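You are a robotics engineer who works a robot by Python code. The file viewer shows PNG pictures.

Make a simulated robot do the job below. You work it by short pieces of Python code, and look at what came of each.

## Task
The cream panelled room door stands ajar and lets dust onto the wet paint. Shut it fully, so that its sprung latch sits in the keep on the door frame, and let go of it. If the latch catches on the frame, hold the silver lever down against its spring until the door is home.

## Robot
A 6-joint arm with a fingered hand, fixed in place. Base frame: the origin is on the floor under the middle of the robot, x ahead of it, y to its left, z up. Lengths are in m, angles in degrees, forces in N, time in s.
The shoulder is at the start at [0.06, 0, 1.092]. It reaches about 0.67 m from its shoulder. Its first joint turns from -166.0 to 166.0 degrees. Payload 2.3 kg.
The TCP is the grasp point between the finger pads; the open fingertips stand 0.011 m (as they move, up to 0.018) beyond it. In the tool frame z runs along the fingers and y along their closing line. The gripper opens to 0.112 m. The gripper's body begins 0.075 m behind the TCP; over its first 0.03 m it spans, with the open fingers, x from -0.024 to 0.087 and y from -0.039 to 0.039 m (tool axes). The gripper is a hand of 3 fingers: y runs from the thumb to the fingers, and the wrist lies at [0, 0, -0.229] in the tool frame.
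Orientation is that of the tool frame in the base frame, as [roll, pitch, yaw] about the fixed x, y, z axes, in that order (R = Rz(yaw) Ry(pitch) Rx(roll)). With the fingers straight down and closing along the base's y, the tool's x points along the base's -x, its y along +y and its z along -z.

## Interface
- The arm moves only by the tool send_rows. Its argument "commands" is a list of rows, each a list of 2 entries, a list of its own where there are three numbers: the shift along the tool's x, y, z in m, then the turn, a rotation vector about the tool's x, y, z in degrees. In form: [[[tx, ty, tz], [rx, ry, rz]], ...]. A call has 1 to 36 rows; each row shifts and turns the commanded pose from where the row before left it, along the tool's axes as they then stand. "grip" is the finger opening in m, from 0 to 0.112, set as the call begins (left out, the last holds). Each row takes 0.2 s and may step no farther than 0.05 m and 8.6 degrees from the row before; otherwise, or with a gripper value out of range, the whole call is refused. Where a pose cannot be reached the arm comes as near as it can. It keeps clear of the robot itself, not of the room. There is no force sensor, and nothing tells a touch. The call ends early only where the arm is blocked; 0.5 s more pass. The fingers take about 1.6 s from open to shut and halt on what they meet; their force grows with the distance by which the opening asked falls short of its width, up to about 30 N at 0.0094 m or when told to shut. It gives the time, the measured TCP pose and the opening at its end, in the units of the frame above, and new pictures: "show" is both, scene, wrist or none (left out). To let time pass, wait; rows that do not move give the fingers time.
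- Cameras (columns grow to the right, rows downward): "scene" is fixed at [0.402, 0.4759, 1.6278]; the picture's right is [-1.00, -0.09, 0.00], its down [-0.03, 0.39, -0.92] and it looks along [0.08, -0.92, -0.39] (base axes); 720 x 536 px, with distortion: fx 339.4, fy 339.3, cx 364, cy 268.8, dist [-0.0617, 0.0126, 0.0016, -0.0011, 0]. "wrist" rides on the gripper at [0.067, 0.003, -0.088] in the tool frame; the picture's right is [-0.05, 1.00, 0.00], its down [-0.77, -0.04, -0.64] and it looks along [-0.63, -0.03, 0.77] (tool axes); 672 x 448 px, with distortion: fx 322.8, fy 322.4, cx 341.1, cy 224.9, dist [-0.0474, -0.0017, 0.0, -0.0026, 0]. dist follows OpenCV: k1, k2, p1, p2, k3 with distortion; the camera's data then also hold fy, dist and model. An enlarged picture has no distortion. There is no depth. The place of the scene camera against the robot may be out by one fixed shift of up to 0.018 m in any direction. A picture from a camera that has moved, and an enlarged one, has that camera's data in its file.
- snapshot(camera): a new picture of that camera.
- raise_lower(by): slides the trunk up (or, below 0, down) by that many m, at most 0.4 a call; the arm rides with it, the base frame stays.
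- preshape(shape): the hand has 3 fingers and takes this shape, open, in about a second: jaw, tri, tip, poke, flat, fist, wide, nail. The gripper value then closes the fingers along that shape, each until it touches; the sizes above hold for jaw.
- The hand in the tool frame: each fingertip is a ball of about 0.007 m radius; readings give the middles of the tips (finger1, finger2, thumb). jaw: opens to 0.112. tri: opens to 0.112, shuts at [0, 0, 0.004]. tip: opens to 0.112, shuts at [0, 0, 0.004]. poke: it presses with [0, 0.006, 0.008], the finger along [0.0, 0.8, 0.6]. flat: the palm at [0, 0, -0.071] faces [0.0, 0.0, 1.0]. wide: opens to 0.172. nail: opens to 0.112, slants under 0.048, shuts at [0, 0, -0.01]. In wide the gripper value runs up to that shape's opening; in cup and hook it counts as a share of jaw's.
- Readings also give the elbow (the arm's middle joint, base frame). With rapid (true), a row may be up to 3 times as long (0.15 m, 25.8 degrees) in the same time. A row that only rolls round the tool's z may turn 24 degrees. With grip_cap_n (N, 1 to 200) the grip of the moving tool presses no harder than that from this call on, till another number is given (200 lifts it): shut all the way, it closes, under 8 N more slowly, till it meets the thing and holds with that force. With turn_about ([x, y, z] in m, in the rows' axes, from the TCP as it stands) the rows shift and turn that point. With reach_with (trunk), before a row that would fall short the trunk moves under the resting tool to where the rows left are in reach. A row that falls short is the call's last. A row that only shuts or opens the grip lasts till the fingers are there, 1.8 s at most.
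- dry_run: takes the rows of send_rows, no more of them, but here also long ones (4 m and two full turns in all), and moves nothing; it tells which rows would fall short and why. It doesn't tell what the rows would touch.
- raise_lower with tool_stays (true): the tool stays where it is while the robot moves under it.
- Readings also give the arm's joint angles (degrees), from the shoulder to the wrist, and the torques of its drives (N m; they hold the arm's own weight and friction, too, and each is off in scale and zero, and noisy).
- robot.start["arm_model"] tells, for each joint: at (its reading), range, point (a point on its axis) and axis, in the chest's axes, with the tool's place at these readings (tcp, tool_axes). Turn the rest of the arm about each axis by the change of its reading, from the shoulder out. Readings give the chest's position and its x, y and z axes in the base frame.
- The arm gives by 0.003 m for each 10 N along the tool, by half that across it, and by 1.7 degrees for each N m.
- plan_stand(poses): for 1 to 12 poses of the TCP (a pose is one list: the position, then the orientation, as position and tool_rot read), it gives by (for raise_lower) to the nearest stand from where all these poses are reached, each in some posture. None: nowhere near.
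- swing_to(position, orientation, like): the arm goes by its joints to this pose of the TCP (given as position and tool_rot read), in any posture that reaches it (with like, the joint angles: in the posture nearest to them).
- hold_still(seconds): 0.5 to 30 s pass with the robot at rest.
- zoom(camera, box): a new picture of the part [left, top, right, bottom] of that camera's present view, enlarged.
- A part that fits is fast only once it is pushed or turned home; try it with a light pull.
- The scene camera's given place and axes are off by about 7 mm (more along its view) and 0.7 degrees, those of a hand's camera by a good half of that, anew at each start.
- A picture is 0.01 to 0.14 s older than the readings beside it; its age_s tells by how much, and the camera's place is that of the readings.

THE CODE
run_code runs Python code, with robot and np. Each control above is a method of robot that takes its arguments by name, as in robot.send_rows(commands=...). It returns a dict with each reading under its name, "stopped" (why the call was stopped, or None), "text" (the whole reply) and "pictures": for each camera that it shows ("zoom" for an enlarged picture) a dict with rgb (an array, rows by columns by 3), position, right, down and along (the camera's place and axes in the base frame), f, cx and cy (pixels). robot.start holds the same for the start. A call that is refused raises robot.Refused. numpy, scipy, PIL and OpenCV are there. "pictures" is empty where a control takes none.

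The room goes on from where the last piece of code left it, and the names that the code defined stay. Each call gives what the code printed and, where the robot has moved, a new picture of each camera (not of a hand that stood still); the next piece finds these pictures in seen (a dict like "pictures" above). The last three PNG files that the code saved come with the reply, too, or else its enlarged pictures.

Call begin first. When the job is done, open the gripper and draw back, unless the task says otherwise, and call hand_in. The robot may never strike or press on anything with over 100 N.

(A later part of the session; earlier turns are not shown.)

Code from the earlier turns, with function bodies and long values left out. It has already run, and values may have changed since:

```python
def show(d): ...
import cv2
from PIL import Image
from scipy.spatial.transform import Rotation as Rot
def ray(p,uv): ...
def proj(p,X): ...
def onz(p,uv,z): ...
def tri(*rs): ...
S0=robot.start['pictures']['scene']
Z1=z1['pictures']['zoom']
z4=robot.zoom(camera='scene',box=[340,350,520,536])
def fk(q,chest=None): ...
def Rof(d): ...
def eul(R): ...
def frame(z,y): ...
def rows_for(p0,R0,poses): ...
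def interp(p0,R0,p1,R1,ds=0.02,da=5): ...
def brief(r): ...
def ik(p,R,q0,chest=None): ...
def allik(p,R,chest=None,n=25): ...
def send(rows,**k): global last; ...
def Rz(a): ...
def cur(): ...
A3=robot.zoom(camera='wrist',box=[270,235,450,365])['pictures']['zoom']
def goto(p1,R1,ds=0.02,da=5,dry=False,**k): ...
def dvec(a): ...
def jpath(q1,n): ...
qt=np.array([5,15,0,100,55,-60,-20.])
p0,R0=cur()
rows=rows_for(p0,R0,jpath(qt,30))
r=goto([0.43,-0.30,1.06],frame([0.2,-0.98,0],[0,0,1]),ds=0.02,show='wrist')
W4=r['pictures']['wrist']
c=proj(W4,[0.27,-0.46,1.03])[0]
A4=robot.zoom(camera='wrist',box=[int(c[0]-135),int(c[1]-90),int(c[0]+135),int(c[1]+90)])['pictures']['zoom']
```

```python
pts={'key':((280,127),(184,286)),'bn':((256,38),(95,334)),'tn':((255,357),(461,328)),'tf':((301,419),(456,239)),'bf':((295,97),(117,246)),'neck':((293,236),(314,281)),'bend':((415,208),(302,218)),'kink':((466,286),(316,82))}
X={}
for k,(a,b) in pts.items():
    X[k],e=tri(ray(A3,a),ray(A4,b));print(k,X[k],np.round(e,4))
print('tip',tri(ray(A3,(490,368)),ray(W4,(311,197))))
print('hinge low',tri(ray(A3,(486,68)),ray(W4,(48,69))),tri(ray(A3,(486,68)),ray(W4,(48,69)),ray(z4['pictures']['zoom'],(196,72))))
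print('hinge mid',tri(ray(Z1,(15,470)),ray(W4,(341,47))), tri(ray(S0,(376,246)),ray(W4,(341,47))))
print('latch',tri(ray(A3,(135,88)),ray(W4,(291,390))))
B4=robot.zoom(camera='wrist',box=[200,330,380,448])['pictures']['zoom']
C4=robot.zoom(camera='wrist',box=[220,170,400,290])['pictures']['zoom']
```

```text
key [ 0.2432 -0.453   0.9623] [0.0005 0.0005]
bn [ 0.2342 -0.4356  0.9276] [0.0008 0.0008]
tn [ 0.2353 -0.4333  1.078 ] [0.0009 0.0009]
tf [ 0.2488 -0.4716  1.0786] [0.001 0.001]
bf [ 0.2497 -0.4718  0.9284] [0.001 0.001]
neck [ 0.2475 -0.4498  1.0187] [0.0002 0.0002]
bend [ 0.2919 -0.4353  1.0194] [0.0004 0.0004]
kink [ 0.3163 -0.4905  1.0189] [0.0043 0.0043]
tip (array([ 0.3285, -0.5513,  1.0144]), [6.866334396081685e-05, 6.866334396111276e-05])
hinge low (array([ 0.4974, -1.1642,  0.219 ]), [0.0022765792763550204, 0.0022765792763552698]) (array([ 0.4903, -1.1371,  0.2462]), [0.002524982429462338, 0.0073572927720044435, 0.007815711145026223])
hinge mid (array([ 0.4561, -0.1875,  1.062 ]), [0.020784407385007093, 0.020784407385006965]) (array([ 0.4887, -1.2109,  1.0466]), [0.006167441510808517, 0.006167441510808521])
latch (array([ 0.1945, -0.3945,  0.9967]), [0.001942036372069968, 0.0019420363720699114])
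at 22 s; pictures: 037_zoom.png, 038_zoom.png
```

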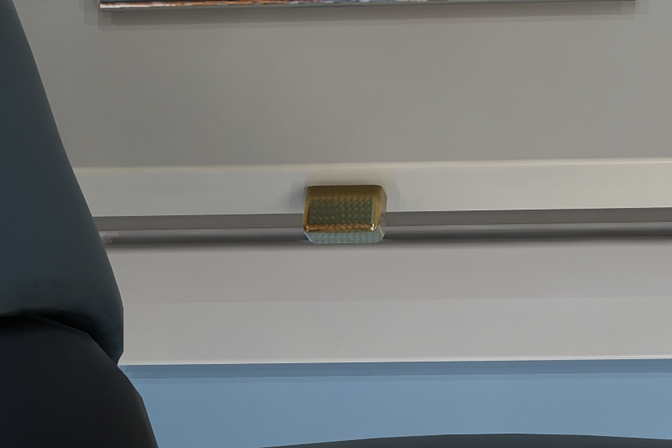

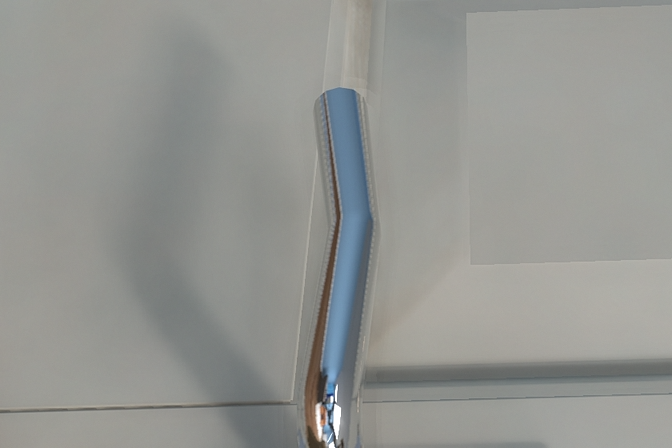

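```python
H=np.array([0.4843,-1.1366,0])
def DP(a,r,nn,z,H_=None):
    d,n=dvec(a);return (H if H_ is None else H_)+r*d+nn*n+np.array([0,0,z])
def hd(a): return frame([np.cos(np.radians(a)),np.sin(np.radians(a)),0],[0,0,1])
r=goto([0.40,-0.33,1.16],hd(268),grip=0.0)
r=goto(DP(106,0.735,0.0165,1.16),hd(245),ds=0.012,show='wrist')
W5=r['pictures']['wrist']
print(r['fingertips'])
```

```text
t 24.6 p [0.3995, -0.3296, 1.1603] rot [90.1, 0.0, -1.6] open 0.0632 stopped None
  q [16.3, 39.2, 0.0, 83.7, 109.7, -92.8, -28.4] tq [-0.06, -6.66, -0.05, -2.47, -0.52, -0.48, 0.01] chest z 1.0928
t 28.4 p [0.2987, -0.4246, 1.1611] rot [90.0, -0.2, -25.3] open 0.0001 stopped None
  q [33.0, 49.9, 0.0, 63.2, 117.7, -99.7, -36.0] tq [-0.11, -7.82, -0.07, -2.27, -0.65, -0.4, 0.02] chest z 1.0923
[[0.0103, -0.0041, 0.0017], [-0.0102, -0.0046, 0.0013], [0.0001, 0.0072, -0.0013]]
at 29 s; pictures: scene, wrist
```

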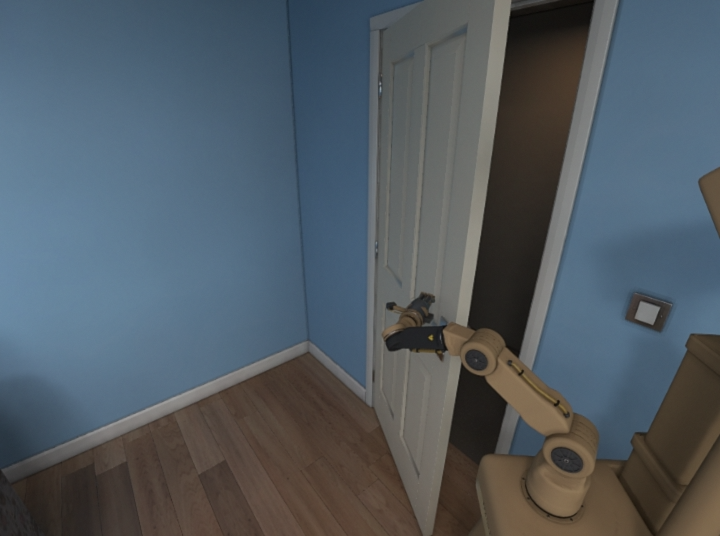

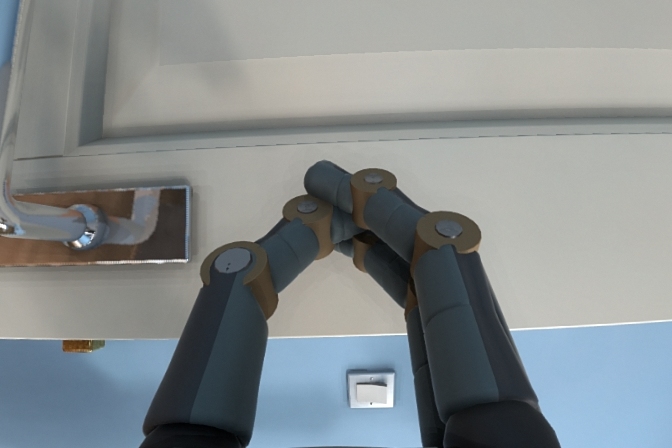

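```python
print(tri(ray(A3,(255,357)),ray(A4,(461,328)),ray(W5,(189,261))),tri(ray(A3,(301,419)),ray(A4,(456,239)),ray(W5,(189,186))))
def follow(poses,**k):
    p0,R0=cur();rows=rows_for(p0,R0,poses)
    t=robot.dry_run(commands=rows)['text']
    if not t.startswith('every'):
        print(t);return None
    return send(rows,**k)
r=follow([(DP(a,0.735,0.0165,1.16),hd(245)) for a in np.r_[np.arange(106.6,108.5,0.6),np.arange(108.7,114.01,0.3)]],show='wrist')
W6=r['pictures']['wrist']
```

```text
(array([ 0.2356, -0.4325,  1.078 ]), [0.0008471752147407424, 0.0011995210539078416, 0.0005866986329756214]) (array([ 0.2492, -0.4708,  1.0782]), [0.0009399187951425873, 0.0013043845679846088, 0.0010502025178072446])
t 35.9 p [0.201, -0.4565, 1.1621] rot [89.7, 0.2, -25.1] open 0.0001 stopped None
  q [46.4, 35.8, 0.0, 90.0, 102.4, -86.9, -27.1] tq [0.01, -6.71, -0.14, -2.41, -0.47, -0.49, -0.03] chest z 1.0923
at 36 s; pictures: scene, wrist
```

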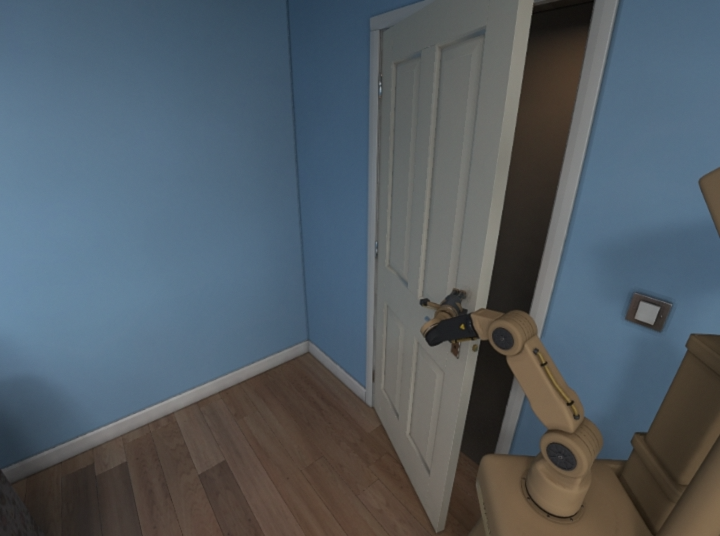

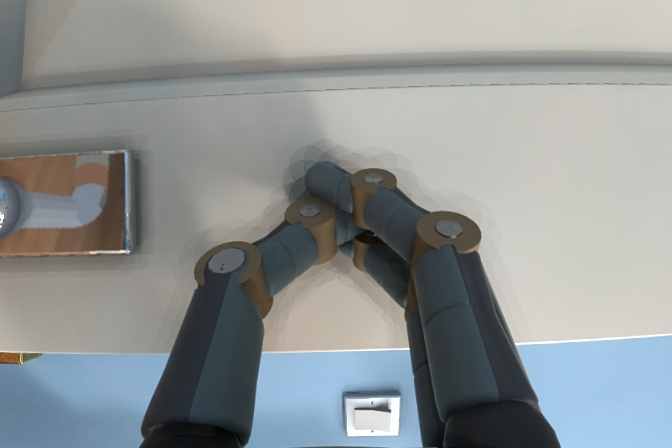

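```python
r=follow([(DP(a,0.735,0.0165,1.16),hd(245)) for a in np.r_[np.arange(114.4,126.1,0.4),126.3,126.6,126.8,127.0]],show='both')
W7=r['pictures']['wrist'];S7=r['pictures']['scene']
r=goto(DP(127,0.76,0.13,1.16),hd(255),ds=0.012,grip=0.07,show='wrist')
W8=r['pictures']['wrist']
Image.fromarray(W7['rgb']).save('w7.png')
```

```text
t 46.3 p [0.0554, -0.5409, 1.159] rot [90.1, -0.2, -24.7] open 0.0001 stopped None
  q [74.5, 35.8, 0.0, 90.6, 71.4, -60.8, -24.7] tq [-0.03, -6.8, -0.02, -2.48, -0.31, -0.51, 0.02] chest z 1.0933
t 49.9 p [0.1314, -0.4496, 1.16] rot [90.1, 0.5, -15.2] open 0.068 stopped None
  q [60.2, 19.0, 0.0, 119.5, 73.4, -72.9, -12.2] tq [0.14, -4.71, -0.04, -2.51, -0.3, -0.51, 0.0] chest z 1.0933
at 50 s; pictures: scene, wrist, w7.png
```

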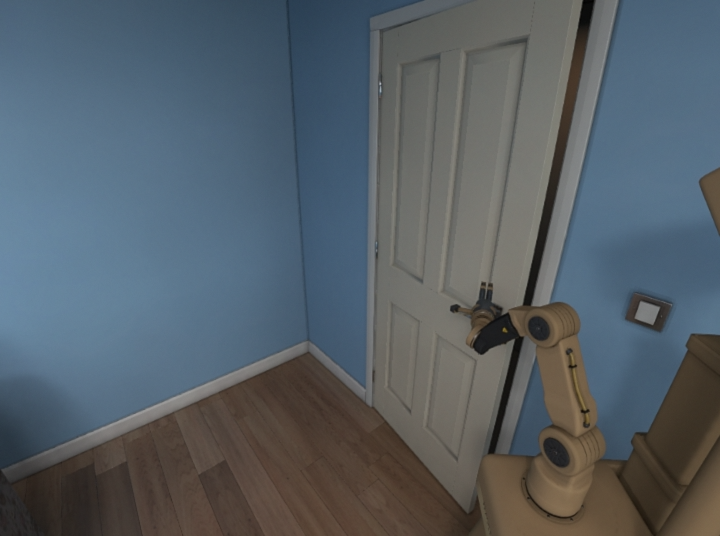

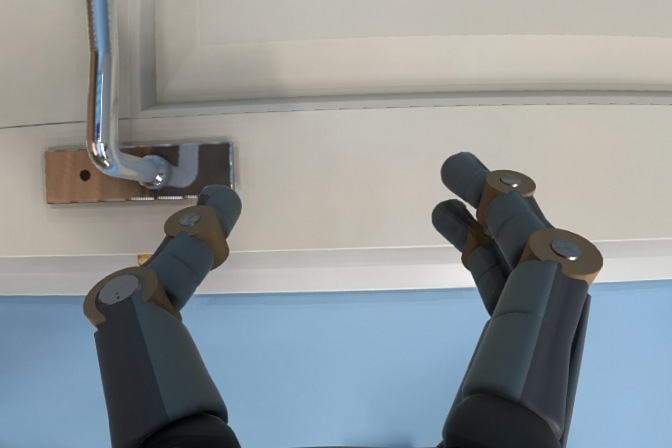

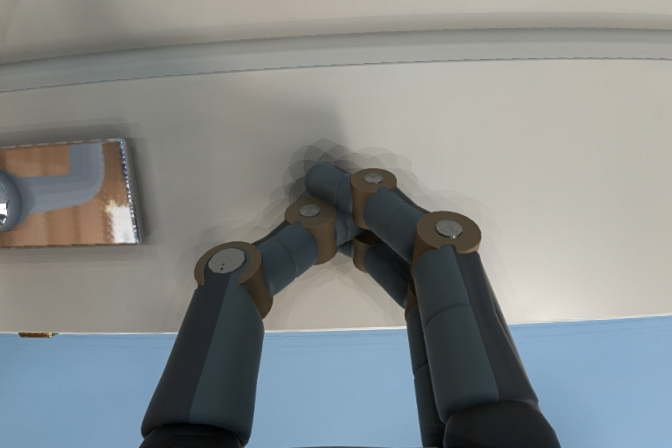

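```python
r=goto(DP(127,0.72,0.165,1.13),hd(255),ds=0.012)
r=robot.raise_lower(by=-0.085);last=r;brief(r)
r=goto(DP(127,0.70,0.155,1.02),hd(255),ds=0.012,show='wrist');W9=r['pictures']['wrist']
def toD(P,a):
    d,n=dvec(a);v=P-H;return np.array([v@d,v@n,v[2]])
X['tip']=np.array([0.3285,-0.5513,1.0144])
XD={k:toD(v,110) for k,v in X.items()}
for k,v in XD.items():print(k,v)
def overlay(p,pts,name,s=2):
    im=cv2.resize(p['rgb'],None,fx=s,fy=s,interpolation=cv2.INTER_CUBIC).copy()
    for uv in proj(p,np.array(pts)):
        cv2.circle(im,(int((uv[0]+.5)*s),int((uv[1]+.5)*s)),3,(255,0,0),-1)
    Image.fromarray(im).save(name)
overlay(W9,[DP(127,*v) for v in XD.values()],'o9.png')
overlay(W8,[DP(127,*v) for v in XD.values()],'o8.png')
```

```text
t 51.4 p [0.1829, -0.4643, 1.1309] rot [89.6, -0.4, -14.9] open 0.068 stopped None
  q [53.1, 31.6, 0.0, 108.1, 81.2, -78.8, -11.0] tq [0.18, -6.57, -0.18, -2.04, -0.38, -0.46, 0.04] chest z 1.0933
t 53.0 p [0.1831, -0.4641, 1.0465] rot [89.6, -0.3, -14.8] open 0.068 stopped None
  q [53.1, 31.3, 0.0, 108.3, 81.2, -78.7, -11.1] tq [-0.02, -5.72, -0.14, -1.98, -0.37, -0.62, 0.04] chest z 1.0063
t 54.1 p [0.1868, -0.4862, 1.017] rot [90.2, -0.2, -14.9] open 0.068 stopped None
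  q [54.8, 39.3, 0.0, 101.9, 79.2, -78.2, -9.4] tq [-0.29, -6.98, -0.01, -2.13, -0.3, -0.48, -0.01] chest z 1.0064
key [0.7248 0.0073 0.9623]
bn [0.7443 0.0047 0.9276]
tn [0.7461 0.0065 1.078 ]
tf [0.7055 0.0062 1.0786]
bf [0.705  0.0069 0.9284]
neck [0.7263 0.0124 1.0187]
bend [0.7248 0.059  1.0194]
kink [0.6646 0.0632 1.0189]
tip [0.6033 0.0538 1.0144]
at 54 s; pictures: scene, wrist, o9.png, o8.png
```

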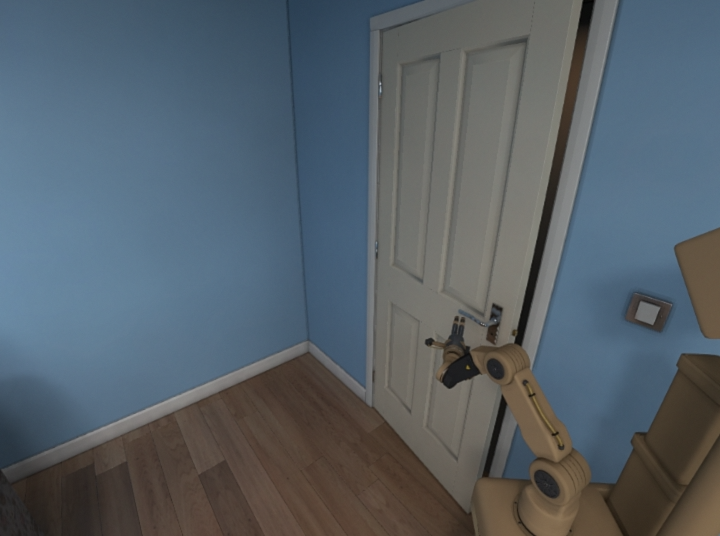

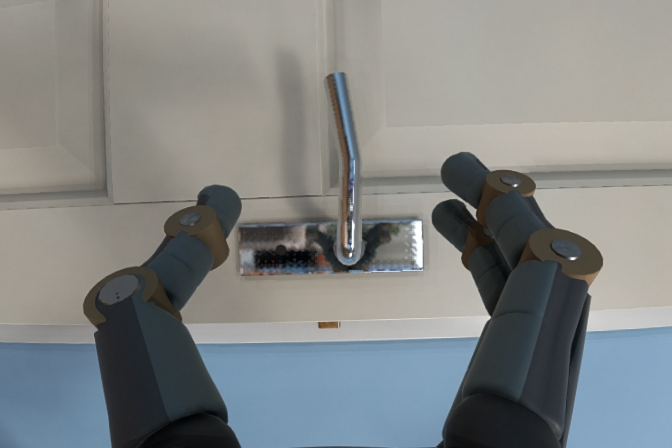

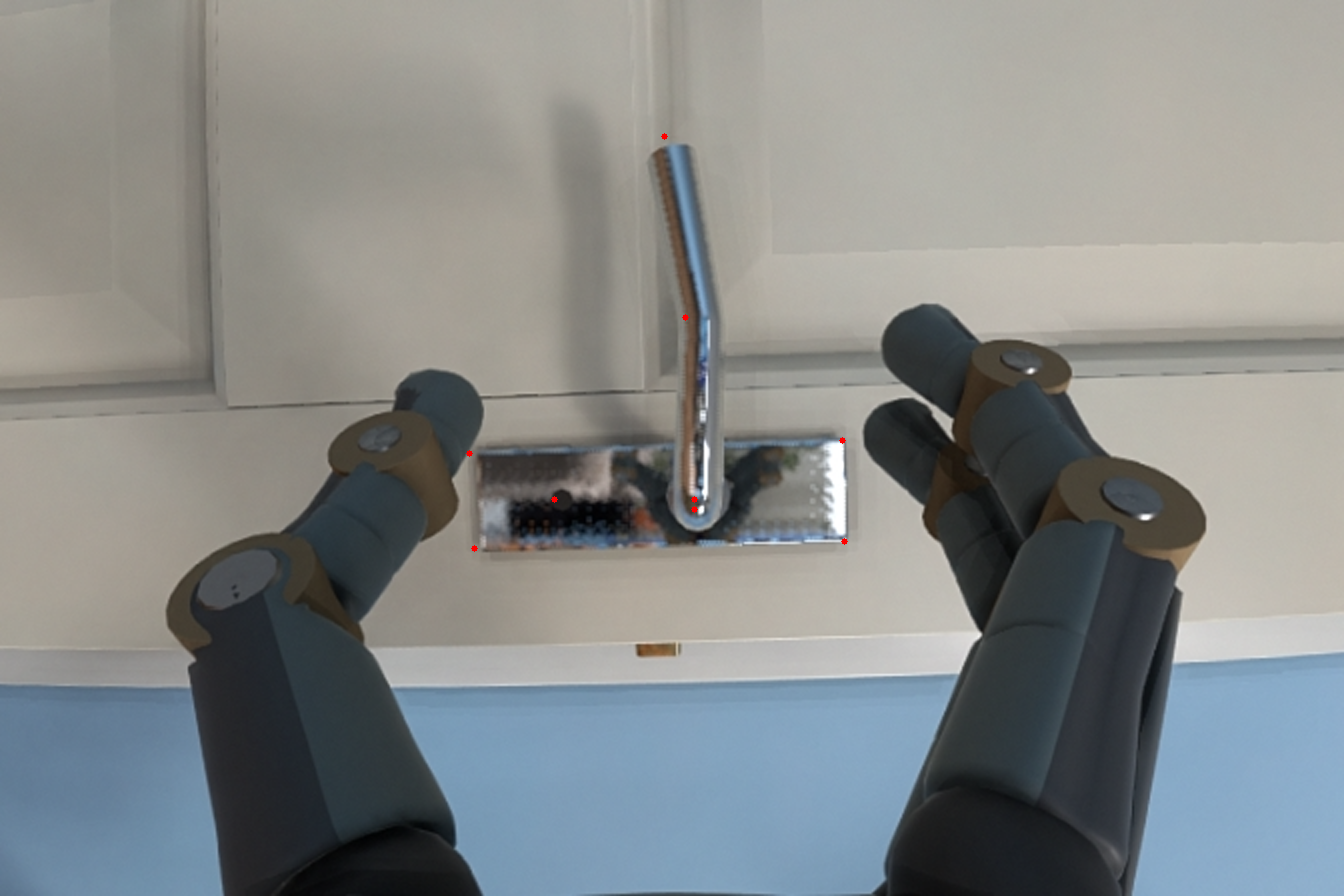

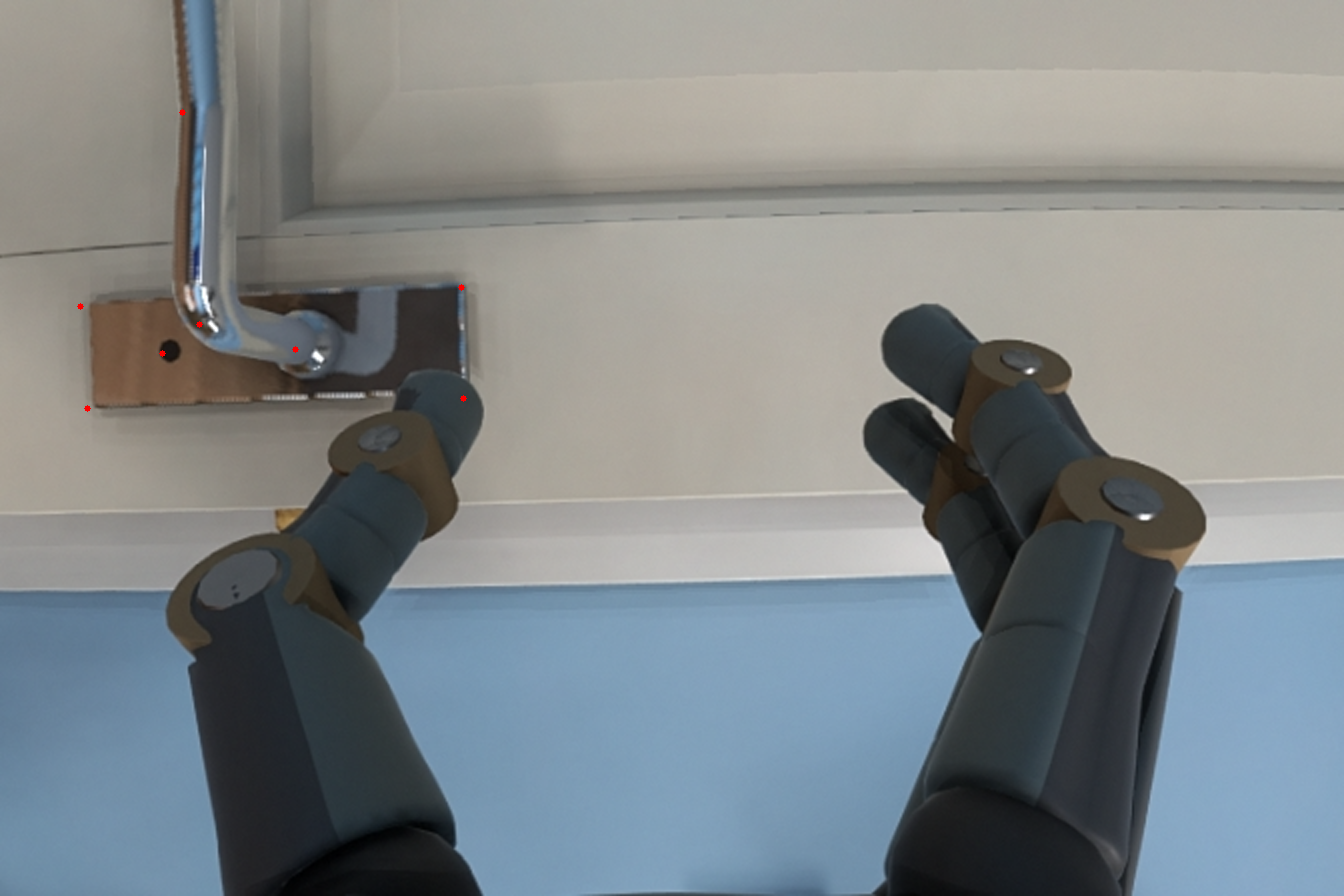

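```python
r=goto(DP(127,0.68,0.125,1.085),hd(250),ds=0.012,grip=0.112,show='wrist');W10=r['pictures']['wrist']
r=goto(DP(127,0.68,0.125,0.955),hd(250),ds=0.012,show='wrist');W11=r['pictures']['wrist']
def tips(r):
    return [np.array(r['position'])+Rof(r)@np.array(t) for t in r['fingertips']]
overlay(W10,[DP(127,*v) for v in XD.values()],'o10.png')
overlay(W11,[DP(127,*v) for v in XD.values()]+tips(r),'o11.png')
```

```text
t 55.9 p [0.1741, -0.5162, 1.0857] rot [90.0, 0.0, -20.3] open 0.1117 stopped None
  q [57.3, 37.5, 0.0, 83.6, 87.9, -69.2, -34.1] tq [-0.51, -7.48, 0.03, -2.41, -0.39, -0.51, 0.05] chest z 1.0064
t 58.6 p [0.1734, -0.5195, 0.9563] rot [90.0, 0.1, -20.2] open 0.1117 stopped None
  q [57.5, 57.3, 0.0, 85.5, 81.9, -81.1, -8.0] tq [-0.38, -7.49, -0.1, -2.19, -0.3, -0.49, 0.01] chest z 1.0064
at 59 s; pictures: scene, wrist, o10.png, o11.png
```

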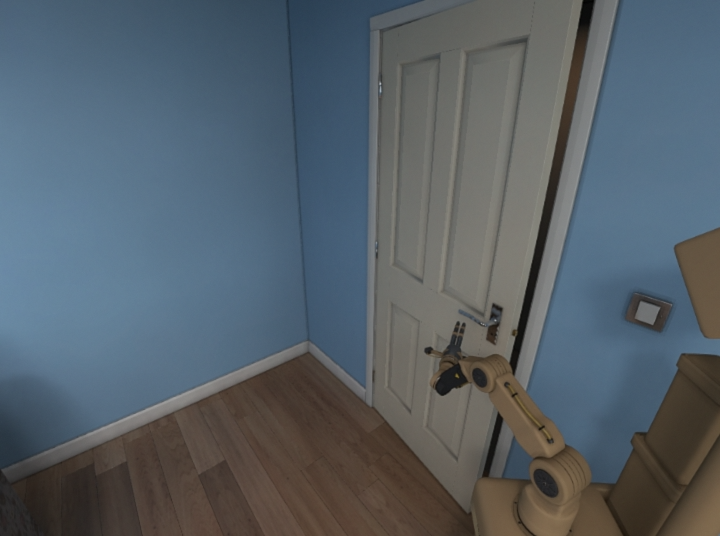

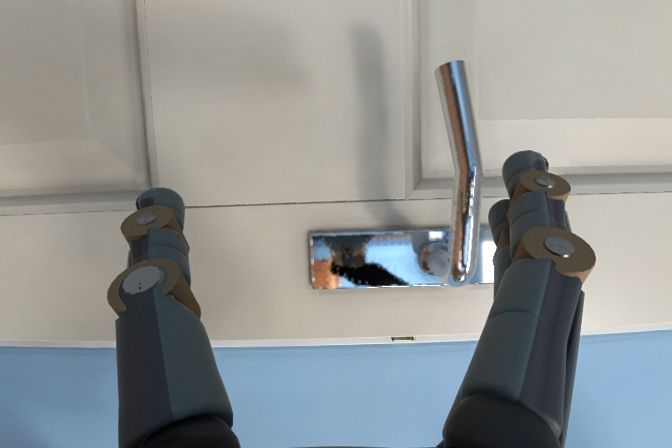

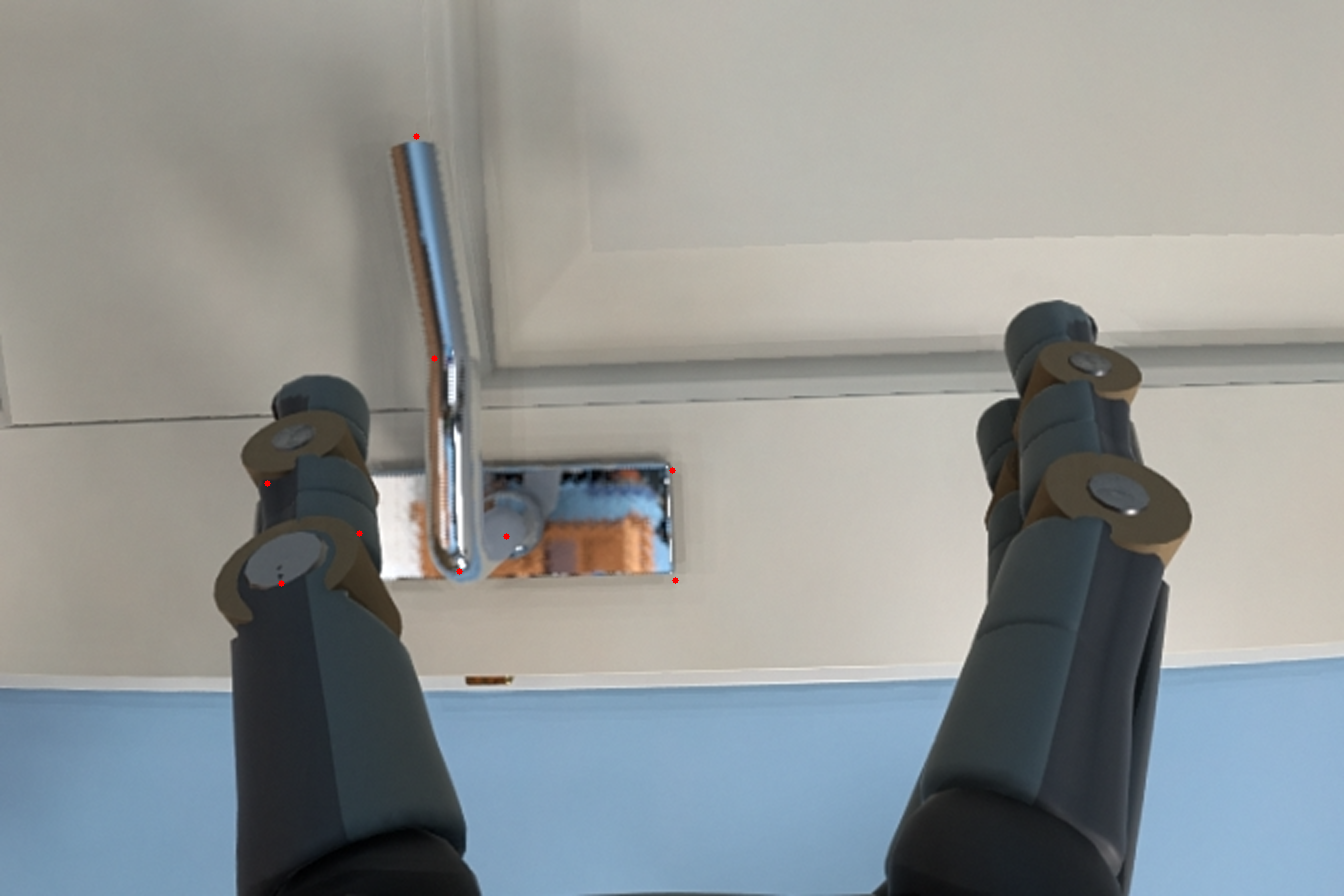

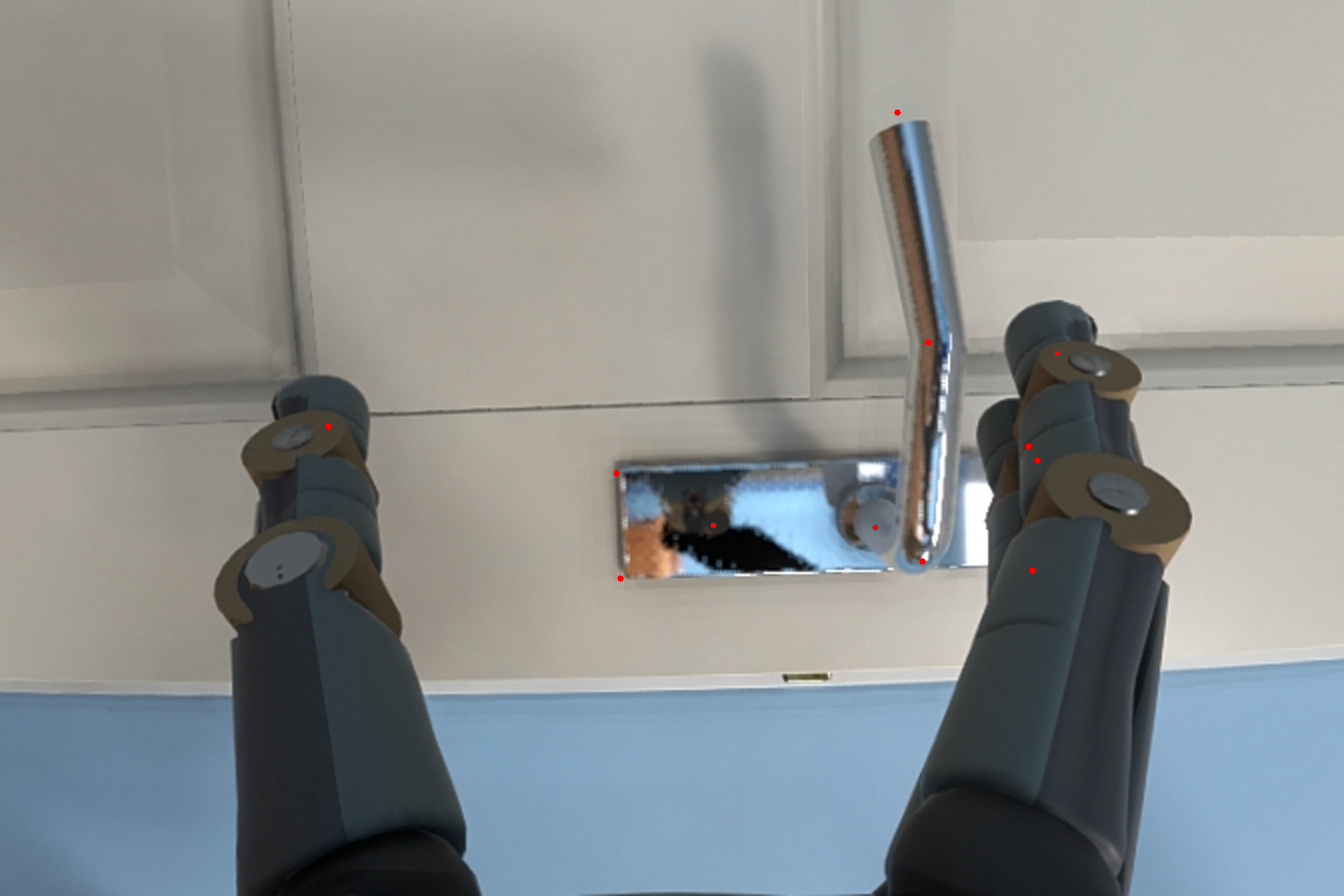

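```python
def r2(p,uv): return ray(p,(uv[0]/2-.25,uv[1]/2-.25))
obs={'tip':[(W9,(672,148)),(W10,(412,147)),(W11,(899,130))],
'kink':[(W8,(206,105)),(W9,(702,317)),(W10,(451,355)),(W11,(938,340))],
'bend':[(W9,(699,508)),(W10,(457,556)),(W11,(923,548))],
'tn':[(W9,(846,540)),(W10,(673,572))],
'tf':[(W9,(845,439)),(W10,(671,463)),(W8,(464,284))],
'bn':[(W9,(481,550)),(W11,(626,578)),(W8,(95,407))],
'bf':[(W9,(477,450)),(W11,(619,463)),(W8,(92,301))],
'latch':[(W9,(659,655)),(W10,(489,684)),(W11,(806,681))]}
for k,o in obs.items():
    P,e=tri(*[r2(p,uv) for p,uv in o]);print(k,toD(P,127),np.round(e,4))
def gpose(a,th,off=30,u=0.078,nn=0.057,dz=0.002,rs=0.724,zs=1.020):
    d,n=dvec(a)
    S=DP(a,rs,0,zs)
    # positive th turns the lever (pointing along -d) down
    ax=np.cross(-d,[0,0,-1]);Rl=Rot.from_rotvec(ax*np.radians(th)).as_matrix()
    P=S+Rl@(-d*u+n*nn+np.array([0,0,dz]))
    return P,Rl@hd(a+90+off)
ch=np.array(last['chest position'])
for off in (20,25,30):
    for a,th in((127,0),(127,40),(135.5,40),(135.5,20),(135.5,0)):
        P,R=gpose(a,th,off);q,e=ik(P,R,last['joint angles'],ch);print(off,a,th,P,q.round(0),round(e,1))
```

```text
tip [0.6081 0.0562 1.0152] [0.0017 0.0014 0.0011]
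kink [0.6635 0.0607 1.0236] [0.002  0.0011 0.0009 0.0012]
bend [0.7222 0.0581 1.0199] [0.0028 0.002  0.0009]
tn [0.7446 0.0058 1.0781] [0.0014 0.0014]
tf [0.7042 0.0051 1.0791] [0.0013 0.0014 0.0001]
bn [0.7445 0.004  0.9301] [0.0008 0.0004 0.0007]
bf [0.7028 0.0024 0.9294] [0.0014 0.0009 0.0006]
latch [ 0.7967 -0.0154  0.9989] [0.0015 0.0011 0.0005]
20 127 0 [ 0.141  -0.5864  1.022 ] [ 63.  81.   0.  16. 106. -71. -63.] 0.7
20 127 40 [ 0.1308 -0.5728  0.9714] [  63.   81.    0.   16.  122.  -75. -107.] 1.7
20 135.5 40 [ 0.0514 -0.6313  0.9714] [  78.   81.    0.   16.  115.  -48. -121.] 3.0
20 135.5 20 [ 0.0606 -0.6403  0.9952] [ 78.  81.   0.  16. 104. -43. -96.] 2.6
20 135.5 0 [ 0.0635 -0.6432  1.022 ] [ 78.  81.   0.  16.  93. -43. -69.] 2.2
25 127 0 [ 0.141  -0.5864  1.022 ] [ 64.  66.   0.  46.  93. -67. -45.] 0.0
25 127 40 [ 0.1308 -0.5728  0.9714] [ 64.  67.   0.  39. 116. -67. -99.] 0.0
25 135.5 40 [ 0.0514 -0.6313  0.9714] [  79.   72.    0.   29.  111.  -40. -119.] 0.0
25 135.5 20 [ 0.0606 -0.6403  0.9952] [ 80.  70.   0.  35.  90. -36. -83.] 0.0
25 135.5 0 [ 0.0635 -0.6432  1.022 ] [ 80.  70.   0.  38.  72. -40. -47.] 0.0
30 127 0 [ 0.141  -0.5864  1.022 ] [ 66.  60.   0.  59.  83. -62. -37.] 0.0
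30 127 40 [ 0.1308 -0.5728  0.9714] [ 66.  61.   0.  50. 113. -59. -98.] 0.0
30 135.5 40 [ 0.0514 -0.6313  0.9714] [  81.   67.    0.   37.  111.  -33. -122.] 0.0
30 135.5 20 [ 0.0606 -0.6403  0.9952] [ 82.  65.   0.  45.  78. -29. -75.] 0.0
30 135.5 0 [ 0.0635 -0.6432  1.022 ] [ 82.  65.   0.  48.  56. -36. -33.] 0.0
at 59 s; pictures: none, as the robot has not moved
```

```python
G=dict(off=30,u=0.078,nn=0.0595,dz=0.001)
P,R=gpose(127,0,**G)
r=goto(P-0.05*R[:,2],R,ds=0.012,grip=0.06)
r=goto(P,R,ds=0.008)
print('err',R.T@(np.array(r['position'])-P))
r=goto(P,R,show='wrist');W12=r['pictures']['wrist']
print('err',R.T@(np.array(r['position'])-P),r['fingertips'])
XD['tip']=np.array([0.6081,0.0562,1.0152]);XD['kink']=np.array([0.6635,0.0607,1.0236]);XD['bend']=np.array([0.7222,0.0581,1.0199])
overlay(W12,[DP(127,*v) for v in XD.values()]+tips(r)+[P],'o12.png')
Zs=robot.zoom(camera='scene',box=[420,270,580,390])['pictures']['zoom']
Image.fromarray(Zs['rgb']).save('zs.png')
```

```text
t 60.2 p [0.1629, -0.5382, 1.0207] rot [90.4, -0.1, -22.5] open 0.0572 stopped None
  q [59.7, 50.4, 0.0, 78.2, 85.1, -72.4, -24.9] tq [-0.23, -7.37, -0.05, -2.2, -0.47, -0.59, 0.04] chest z 1.0064
t 62.1 p [0.1437, -0.5852, 1.0219] rot [89.6, 0.2, -23.2] open 0.0592 stopped None
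  q [65.1, 60.0, 0.0, 58.7, 83.6, -63.6, -36.4] tq [-0.6, -8.77, -0.08, -2.3, -0.42, -0.52, 0.07] chest z 1.0064
err [0.0007 0.0009 0.    ]
t 62.6 p [0.1435, -0.5851, 1.0218] rot [89.6, 0.2, -23.2] open 0.0592 stopped None
  q [65.1, 59.9, 0.0, 59.0, 83.4, -63.6, -36.1] tq [-0.05, -8.66, -0.02, -2.52, -0.44, -0.42, 0.03] chest z 1.0064
err [0.0005 0.0008 0.    ] [[0.0099, 0.0361, 0.0052], [-0.0097, 0.0352, 0.0039], [0.0001, -0.0373, 0.0028]]
at 63 s; pictures: scene, wrist, o12.png, zs.png
```

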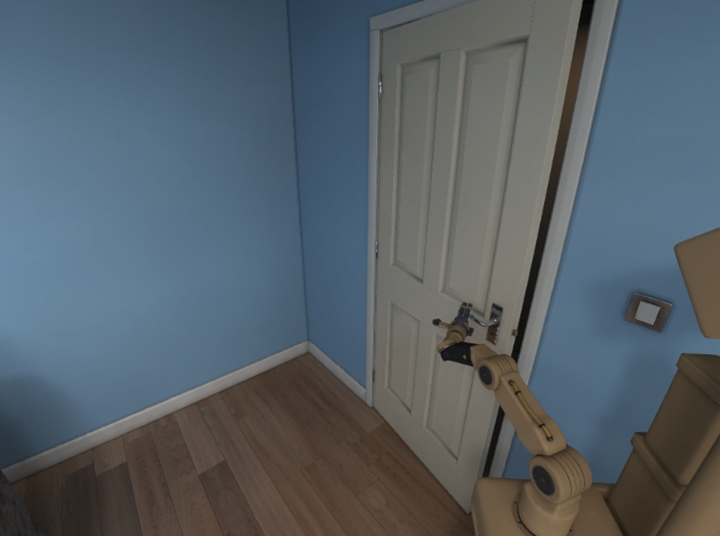

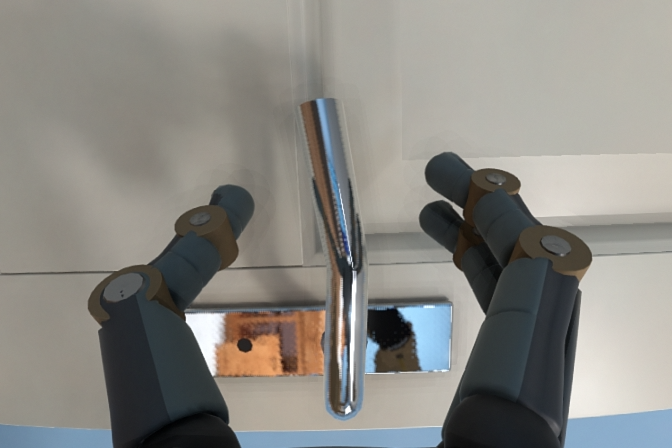

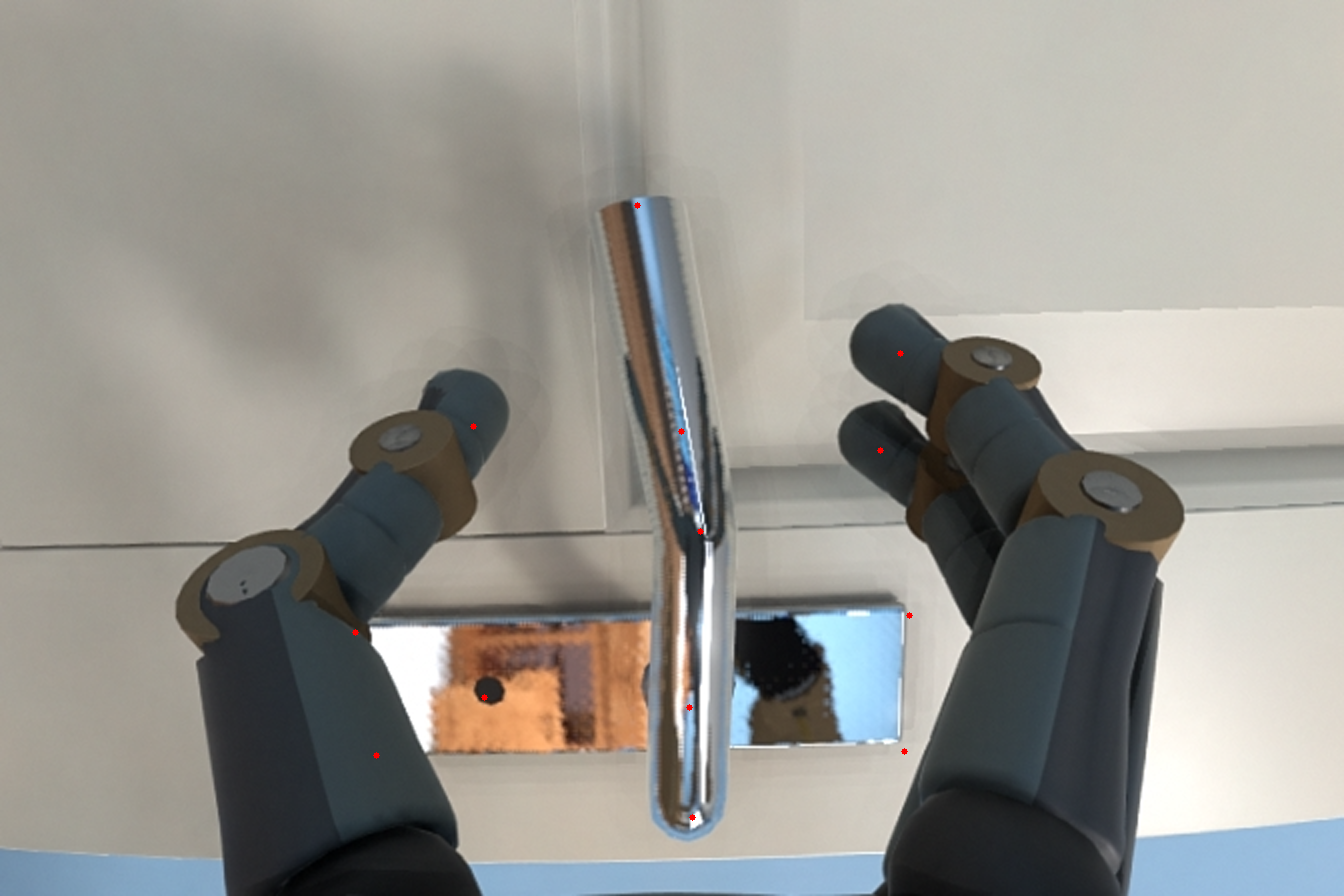

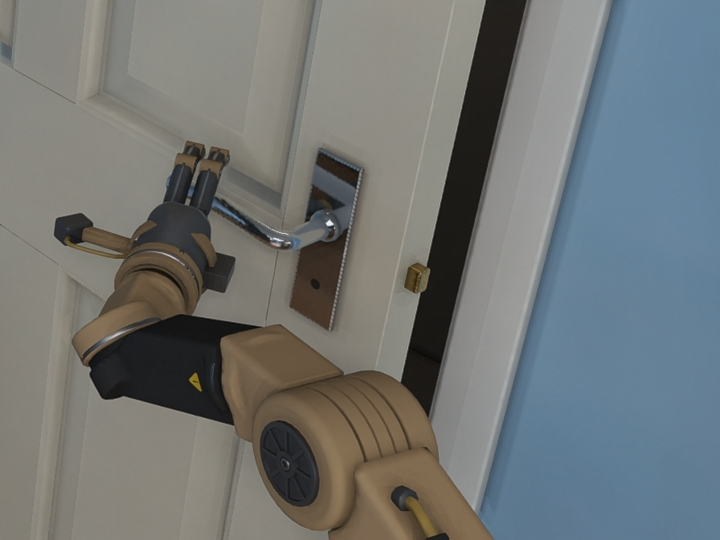

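```python
Z0=[[0,0,0],[0,0,0]]
r=send([Z0],grip=0.03)
r=send([Z0],grip=0.0,show='wrist')
print(r['fingertips'],'err',R.T@(np.array(r['position'])-P))
cmd=(P.copy(),R.copy())
Zs=robot.zoom(camera='scene',box=[420,270,580,390])['pictures']['zoom']
```

```text
t 64.1 p [0.1435, -0.5851, 1.0217] rot [89.6, 0.2, -23.2] open 0.0295 stopped None
  q [65.1, 59.9, 0.0, 59.0, 83.4, -63.6, -36.1] tq [-0.14, -8.33, -0.03, -2.65, -0.39, -0.45, 0.02] chest z 1.0064
t 66.4 p [0.1448, -0.5842, 1.0196] rot [89.7, 0.1, -22.9] open 0.0107 stopped None
  q [65.1, 59.7, 0.0, 59.5, 83.0, -63.6, -35.6] tq [0.77, -7.74, 0.0, -1.92, 0.1, -0.55, 0.02] chest z 1.0071
[[0.0102, 0.0107, 0.004], [-0.01, 0.0085, 0.0038], [0.0006, -0.0124, 0.0024]] err [ 0.0014 -0.0014 -0.0013]
at 66 s; pictures: scene, wrist, 073_zoom.png
```

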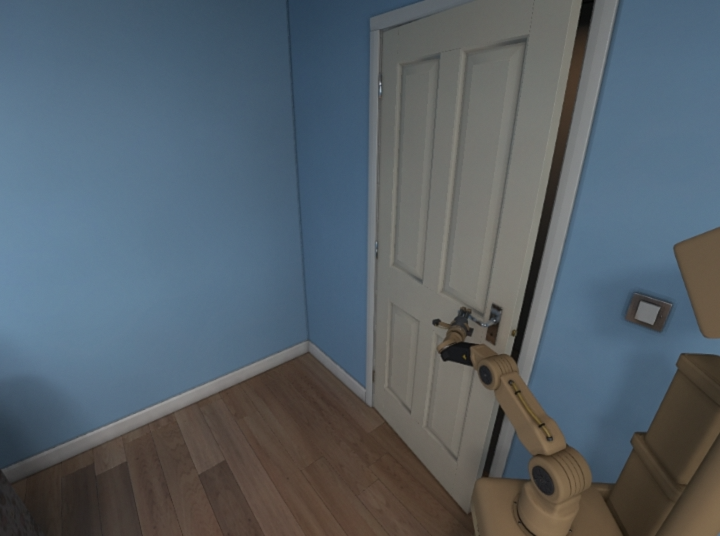

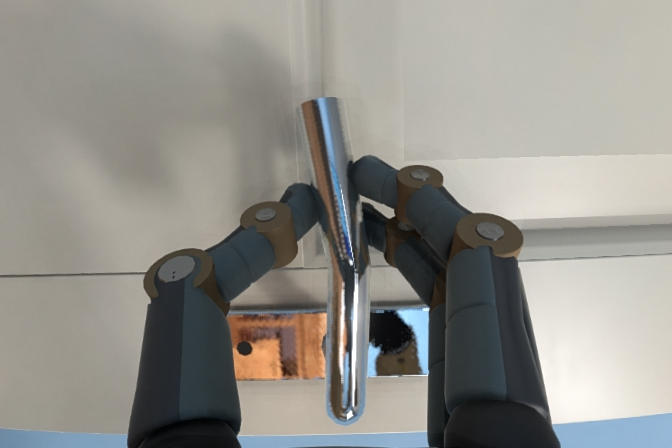

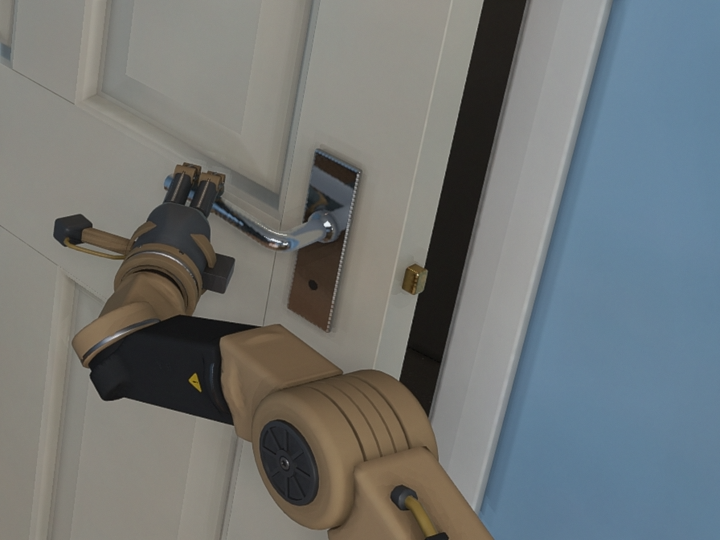

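```python
def chain(poses,**k):
    global cmd
    rows=rows_for(cmd[0],cmd[1],poses)
    r=send(rows,**k);cmd=poses[-1]
    print('  err tool',cmd[1].T@(np.array(r['position'])-cmd[0]),'rot',np.degrees(Rot.from_matrix(cmd[1].T@Rof(r)).as_rotvec()),'tips',r['fingertips'])
    return r
r=chain([gpose(127,t,**G) for t in np.arange(2,20.1,2)],show='wrist')
Zs=robot.zoom(camera='scene',box=[440,285,560,375])['pictures']['zoom']
```

```text
t 68.7 p [0.1418, -0.5805, 0.9935] rot [100.3, 17.2, -21.3] open 0.0102 stopped None
  q [65.0, 58.8, 0.0, 57.4, 95.4, -57.6, -65.7] tq [0.44, -7.25, -0.15, -1.91, 0.14, -0.44, -0.05] chest z 1.0071
  err tool [ 0.0011 -0.0007 -0.0012] rot [-0.0536  0.1305  0.0061] tips [[0.0102, 0.0107, 0.004], [-0.01, 0.0085, 0.0038], [0.0006, -0.0124, 0.0024]]
at 69 s; pictures: scene, wrist, 076_zoom.png
```

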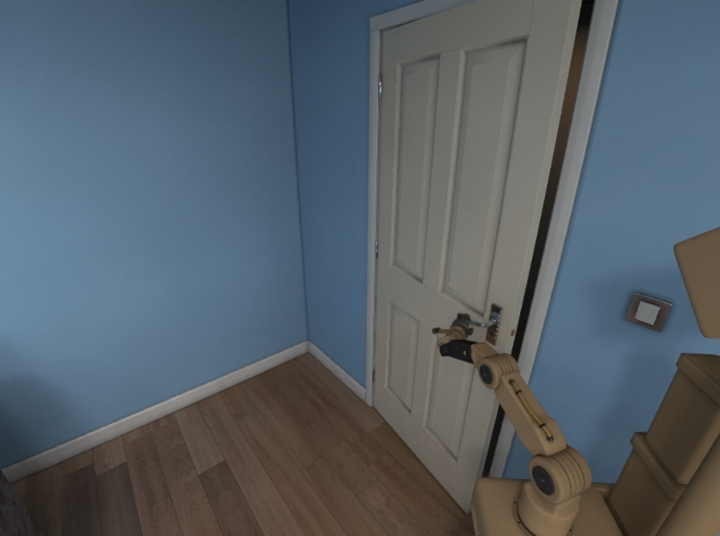

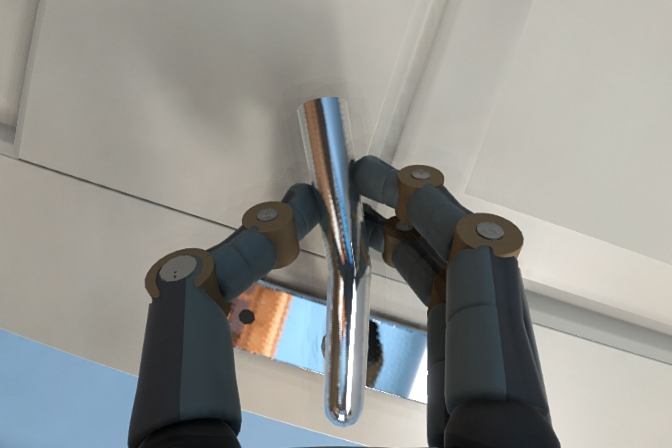

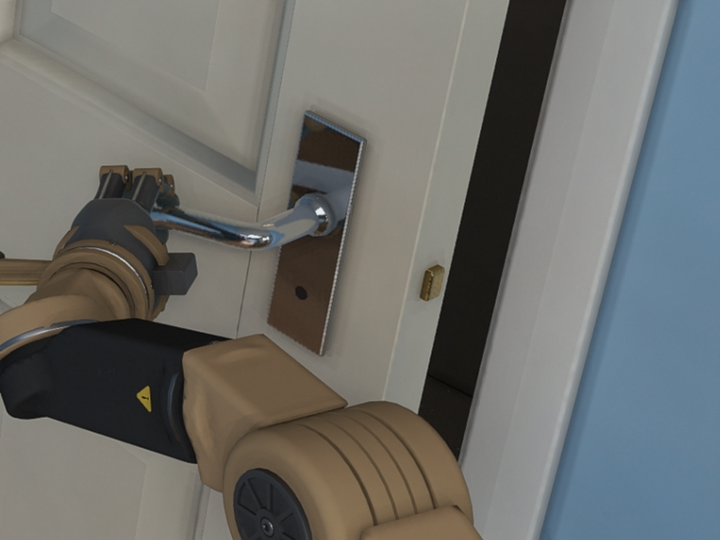

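```python
r=chain([gpose(127,t,**G) for t in (22,24,26)])
r=chain([gpose(127,t,**G) for t in (27.5,29,30)],show='wrist')
Zs=robot.zoom(camera='scene',box=[440,285,560,375])['pictures']['zoom']
```

```text
t 69.8 p [0.1405, -0.5787, 0.9872] rot [104.0, 21.9, -19.9] open 0.0102 stopped None
  q [65.0, 59.0, 0.0, 56.0, 100.6, -56.9, -75.3] tq [0.72, -6.62, -0.04, -1.54, 0.06, -0.52, 0.04] chest z 1.0071
  err tool [ 0.0014  0.0009 -0.0011] rot [0.1502 0.4447 0.3141] tips [[0.0102, 0.0107, 0.004], [-0.0107, 0.0072, 0.0038], [0.0006, -0.0124, 0.0024]]
t 70.7 p [0.1376, -0.5777, 0.9814] rot [106.3, 25.5, -19.3] open 0.0102 stopped None
  q [64.9, 59.6, 0.0, 53.9, 104.8, -57.5, -82.5] tq [0.71, -6.88, -0.05, -1.97, 0.0, -0.64, -0.06] chest z 1.0071
  err tool [0.0009 0.0001 0.0006] rot [0.1936 0.0529 0.1501] tips [[0.0102, 0.0107, 0.004], [-0.0107, 0.0072, 0.0038], [0.0006, -0.0124, 0.0024]]
at 71 s; pictures: scene, wrist, 080_zoom.png
```

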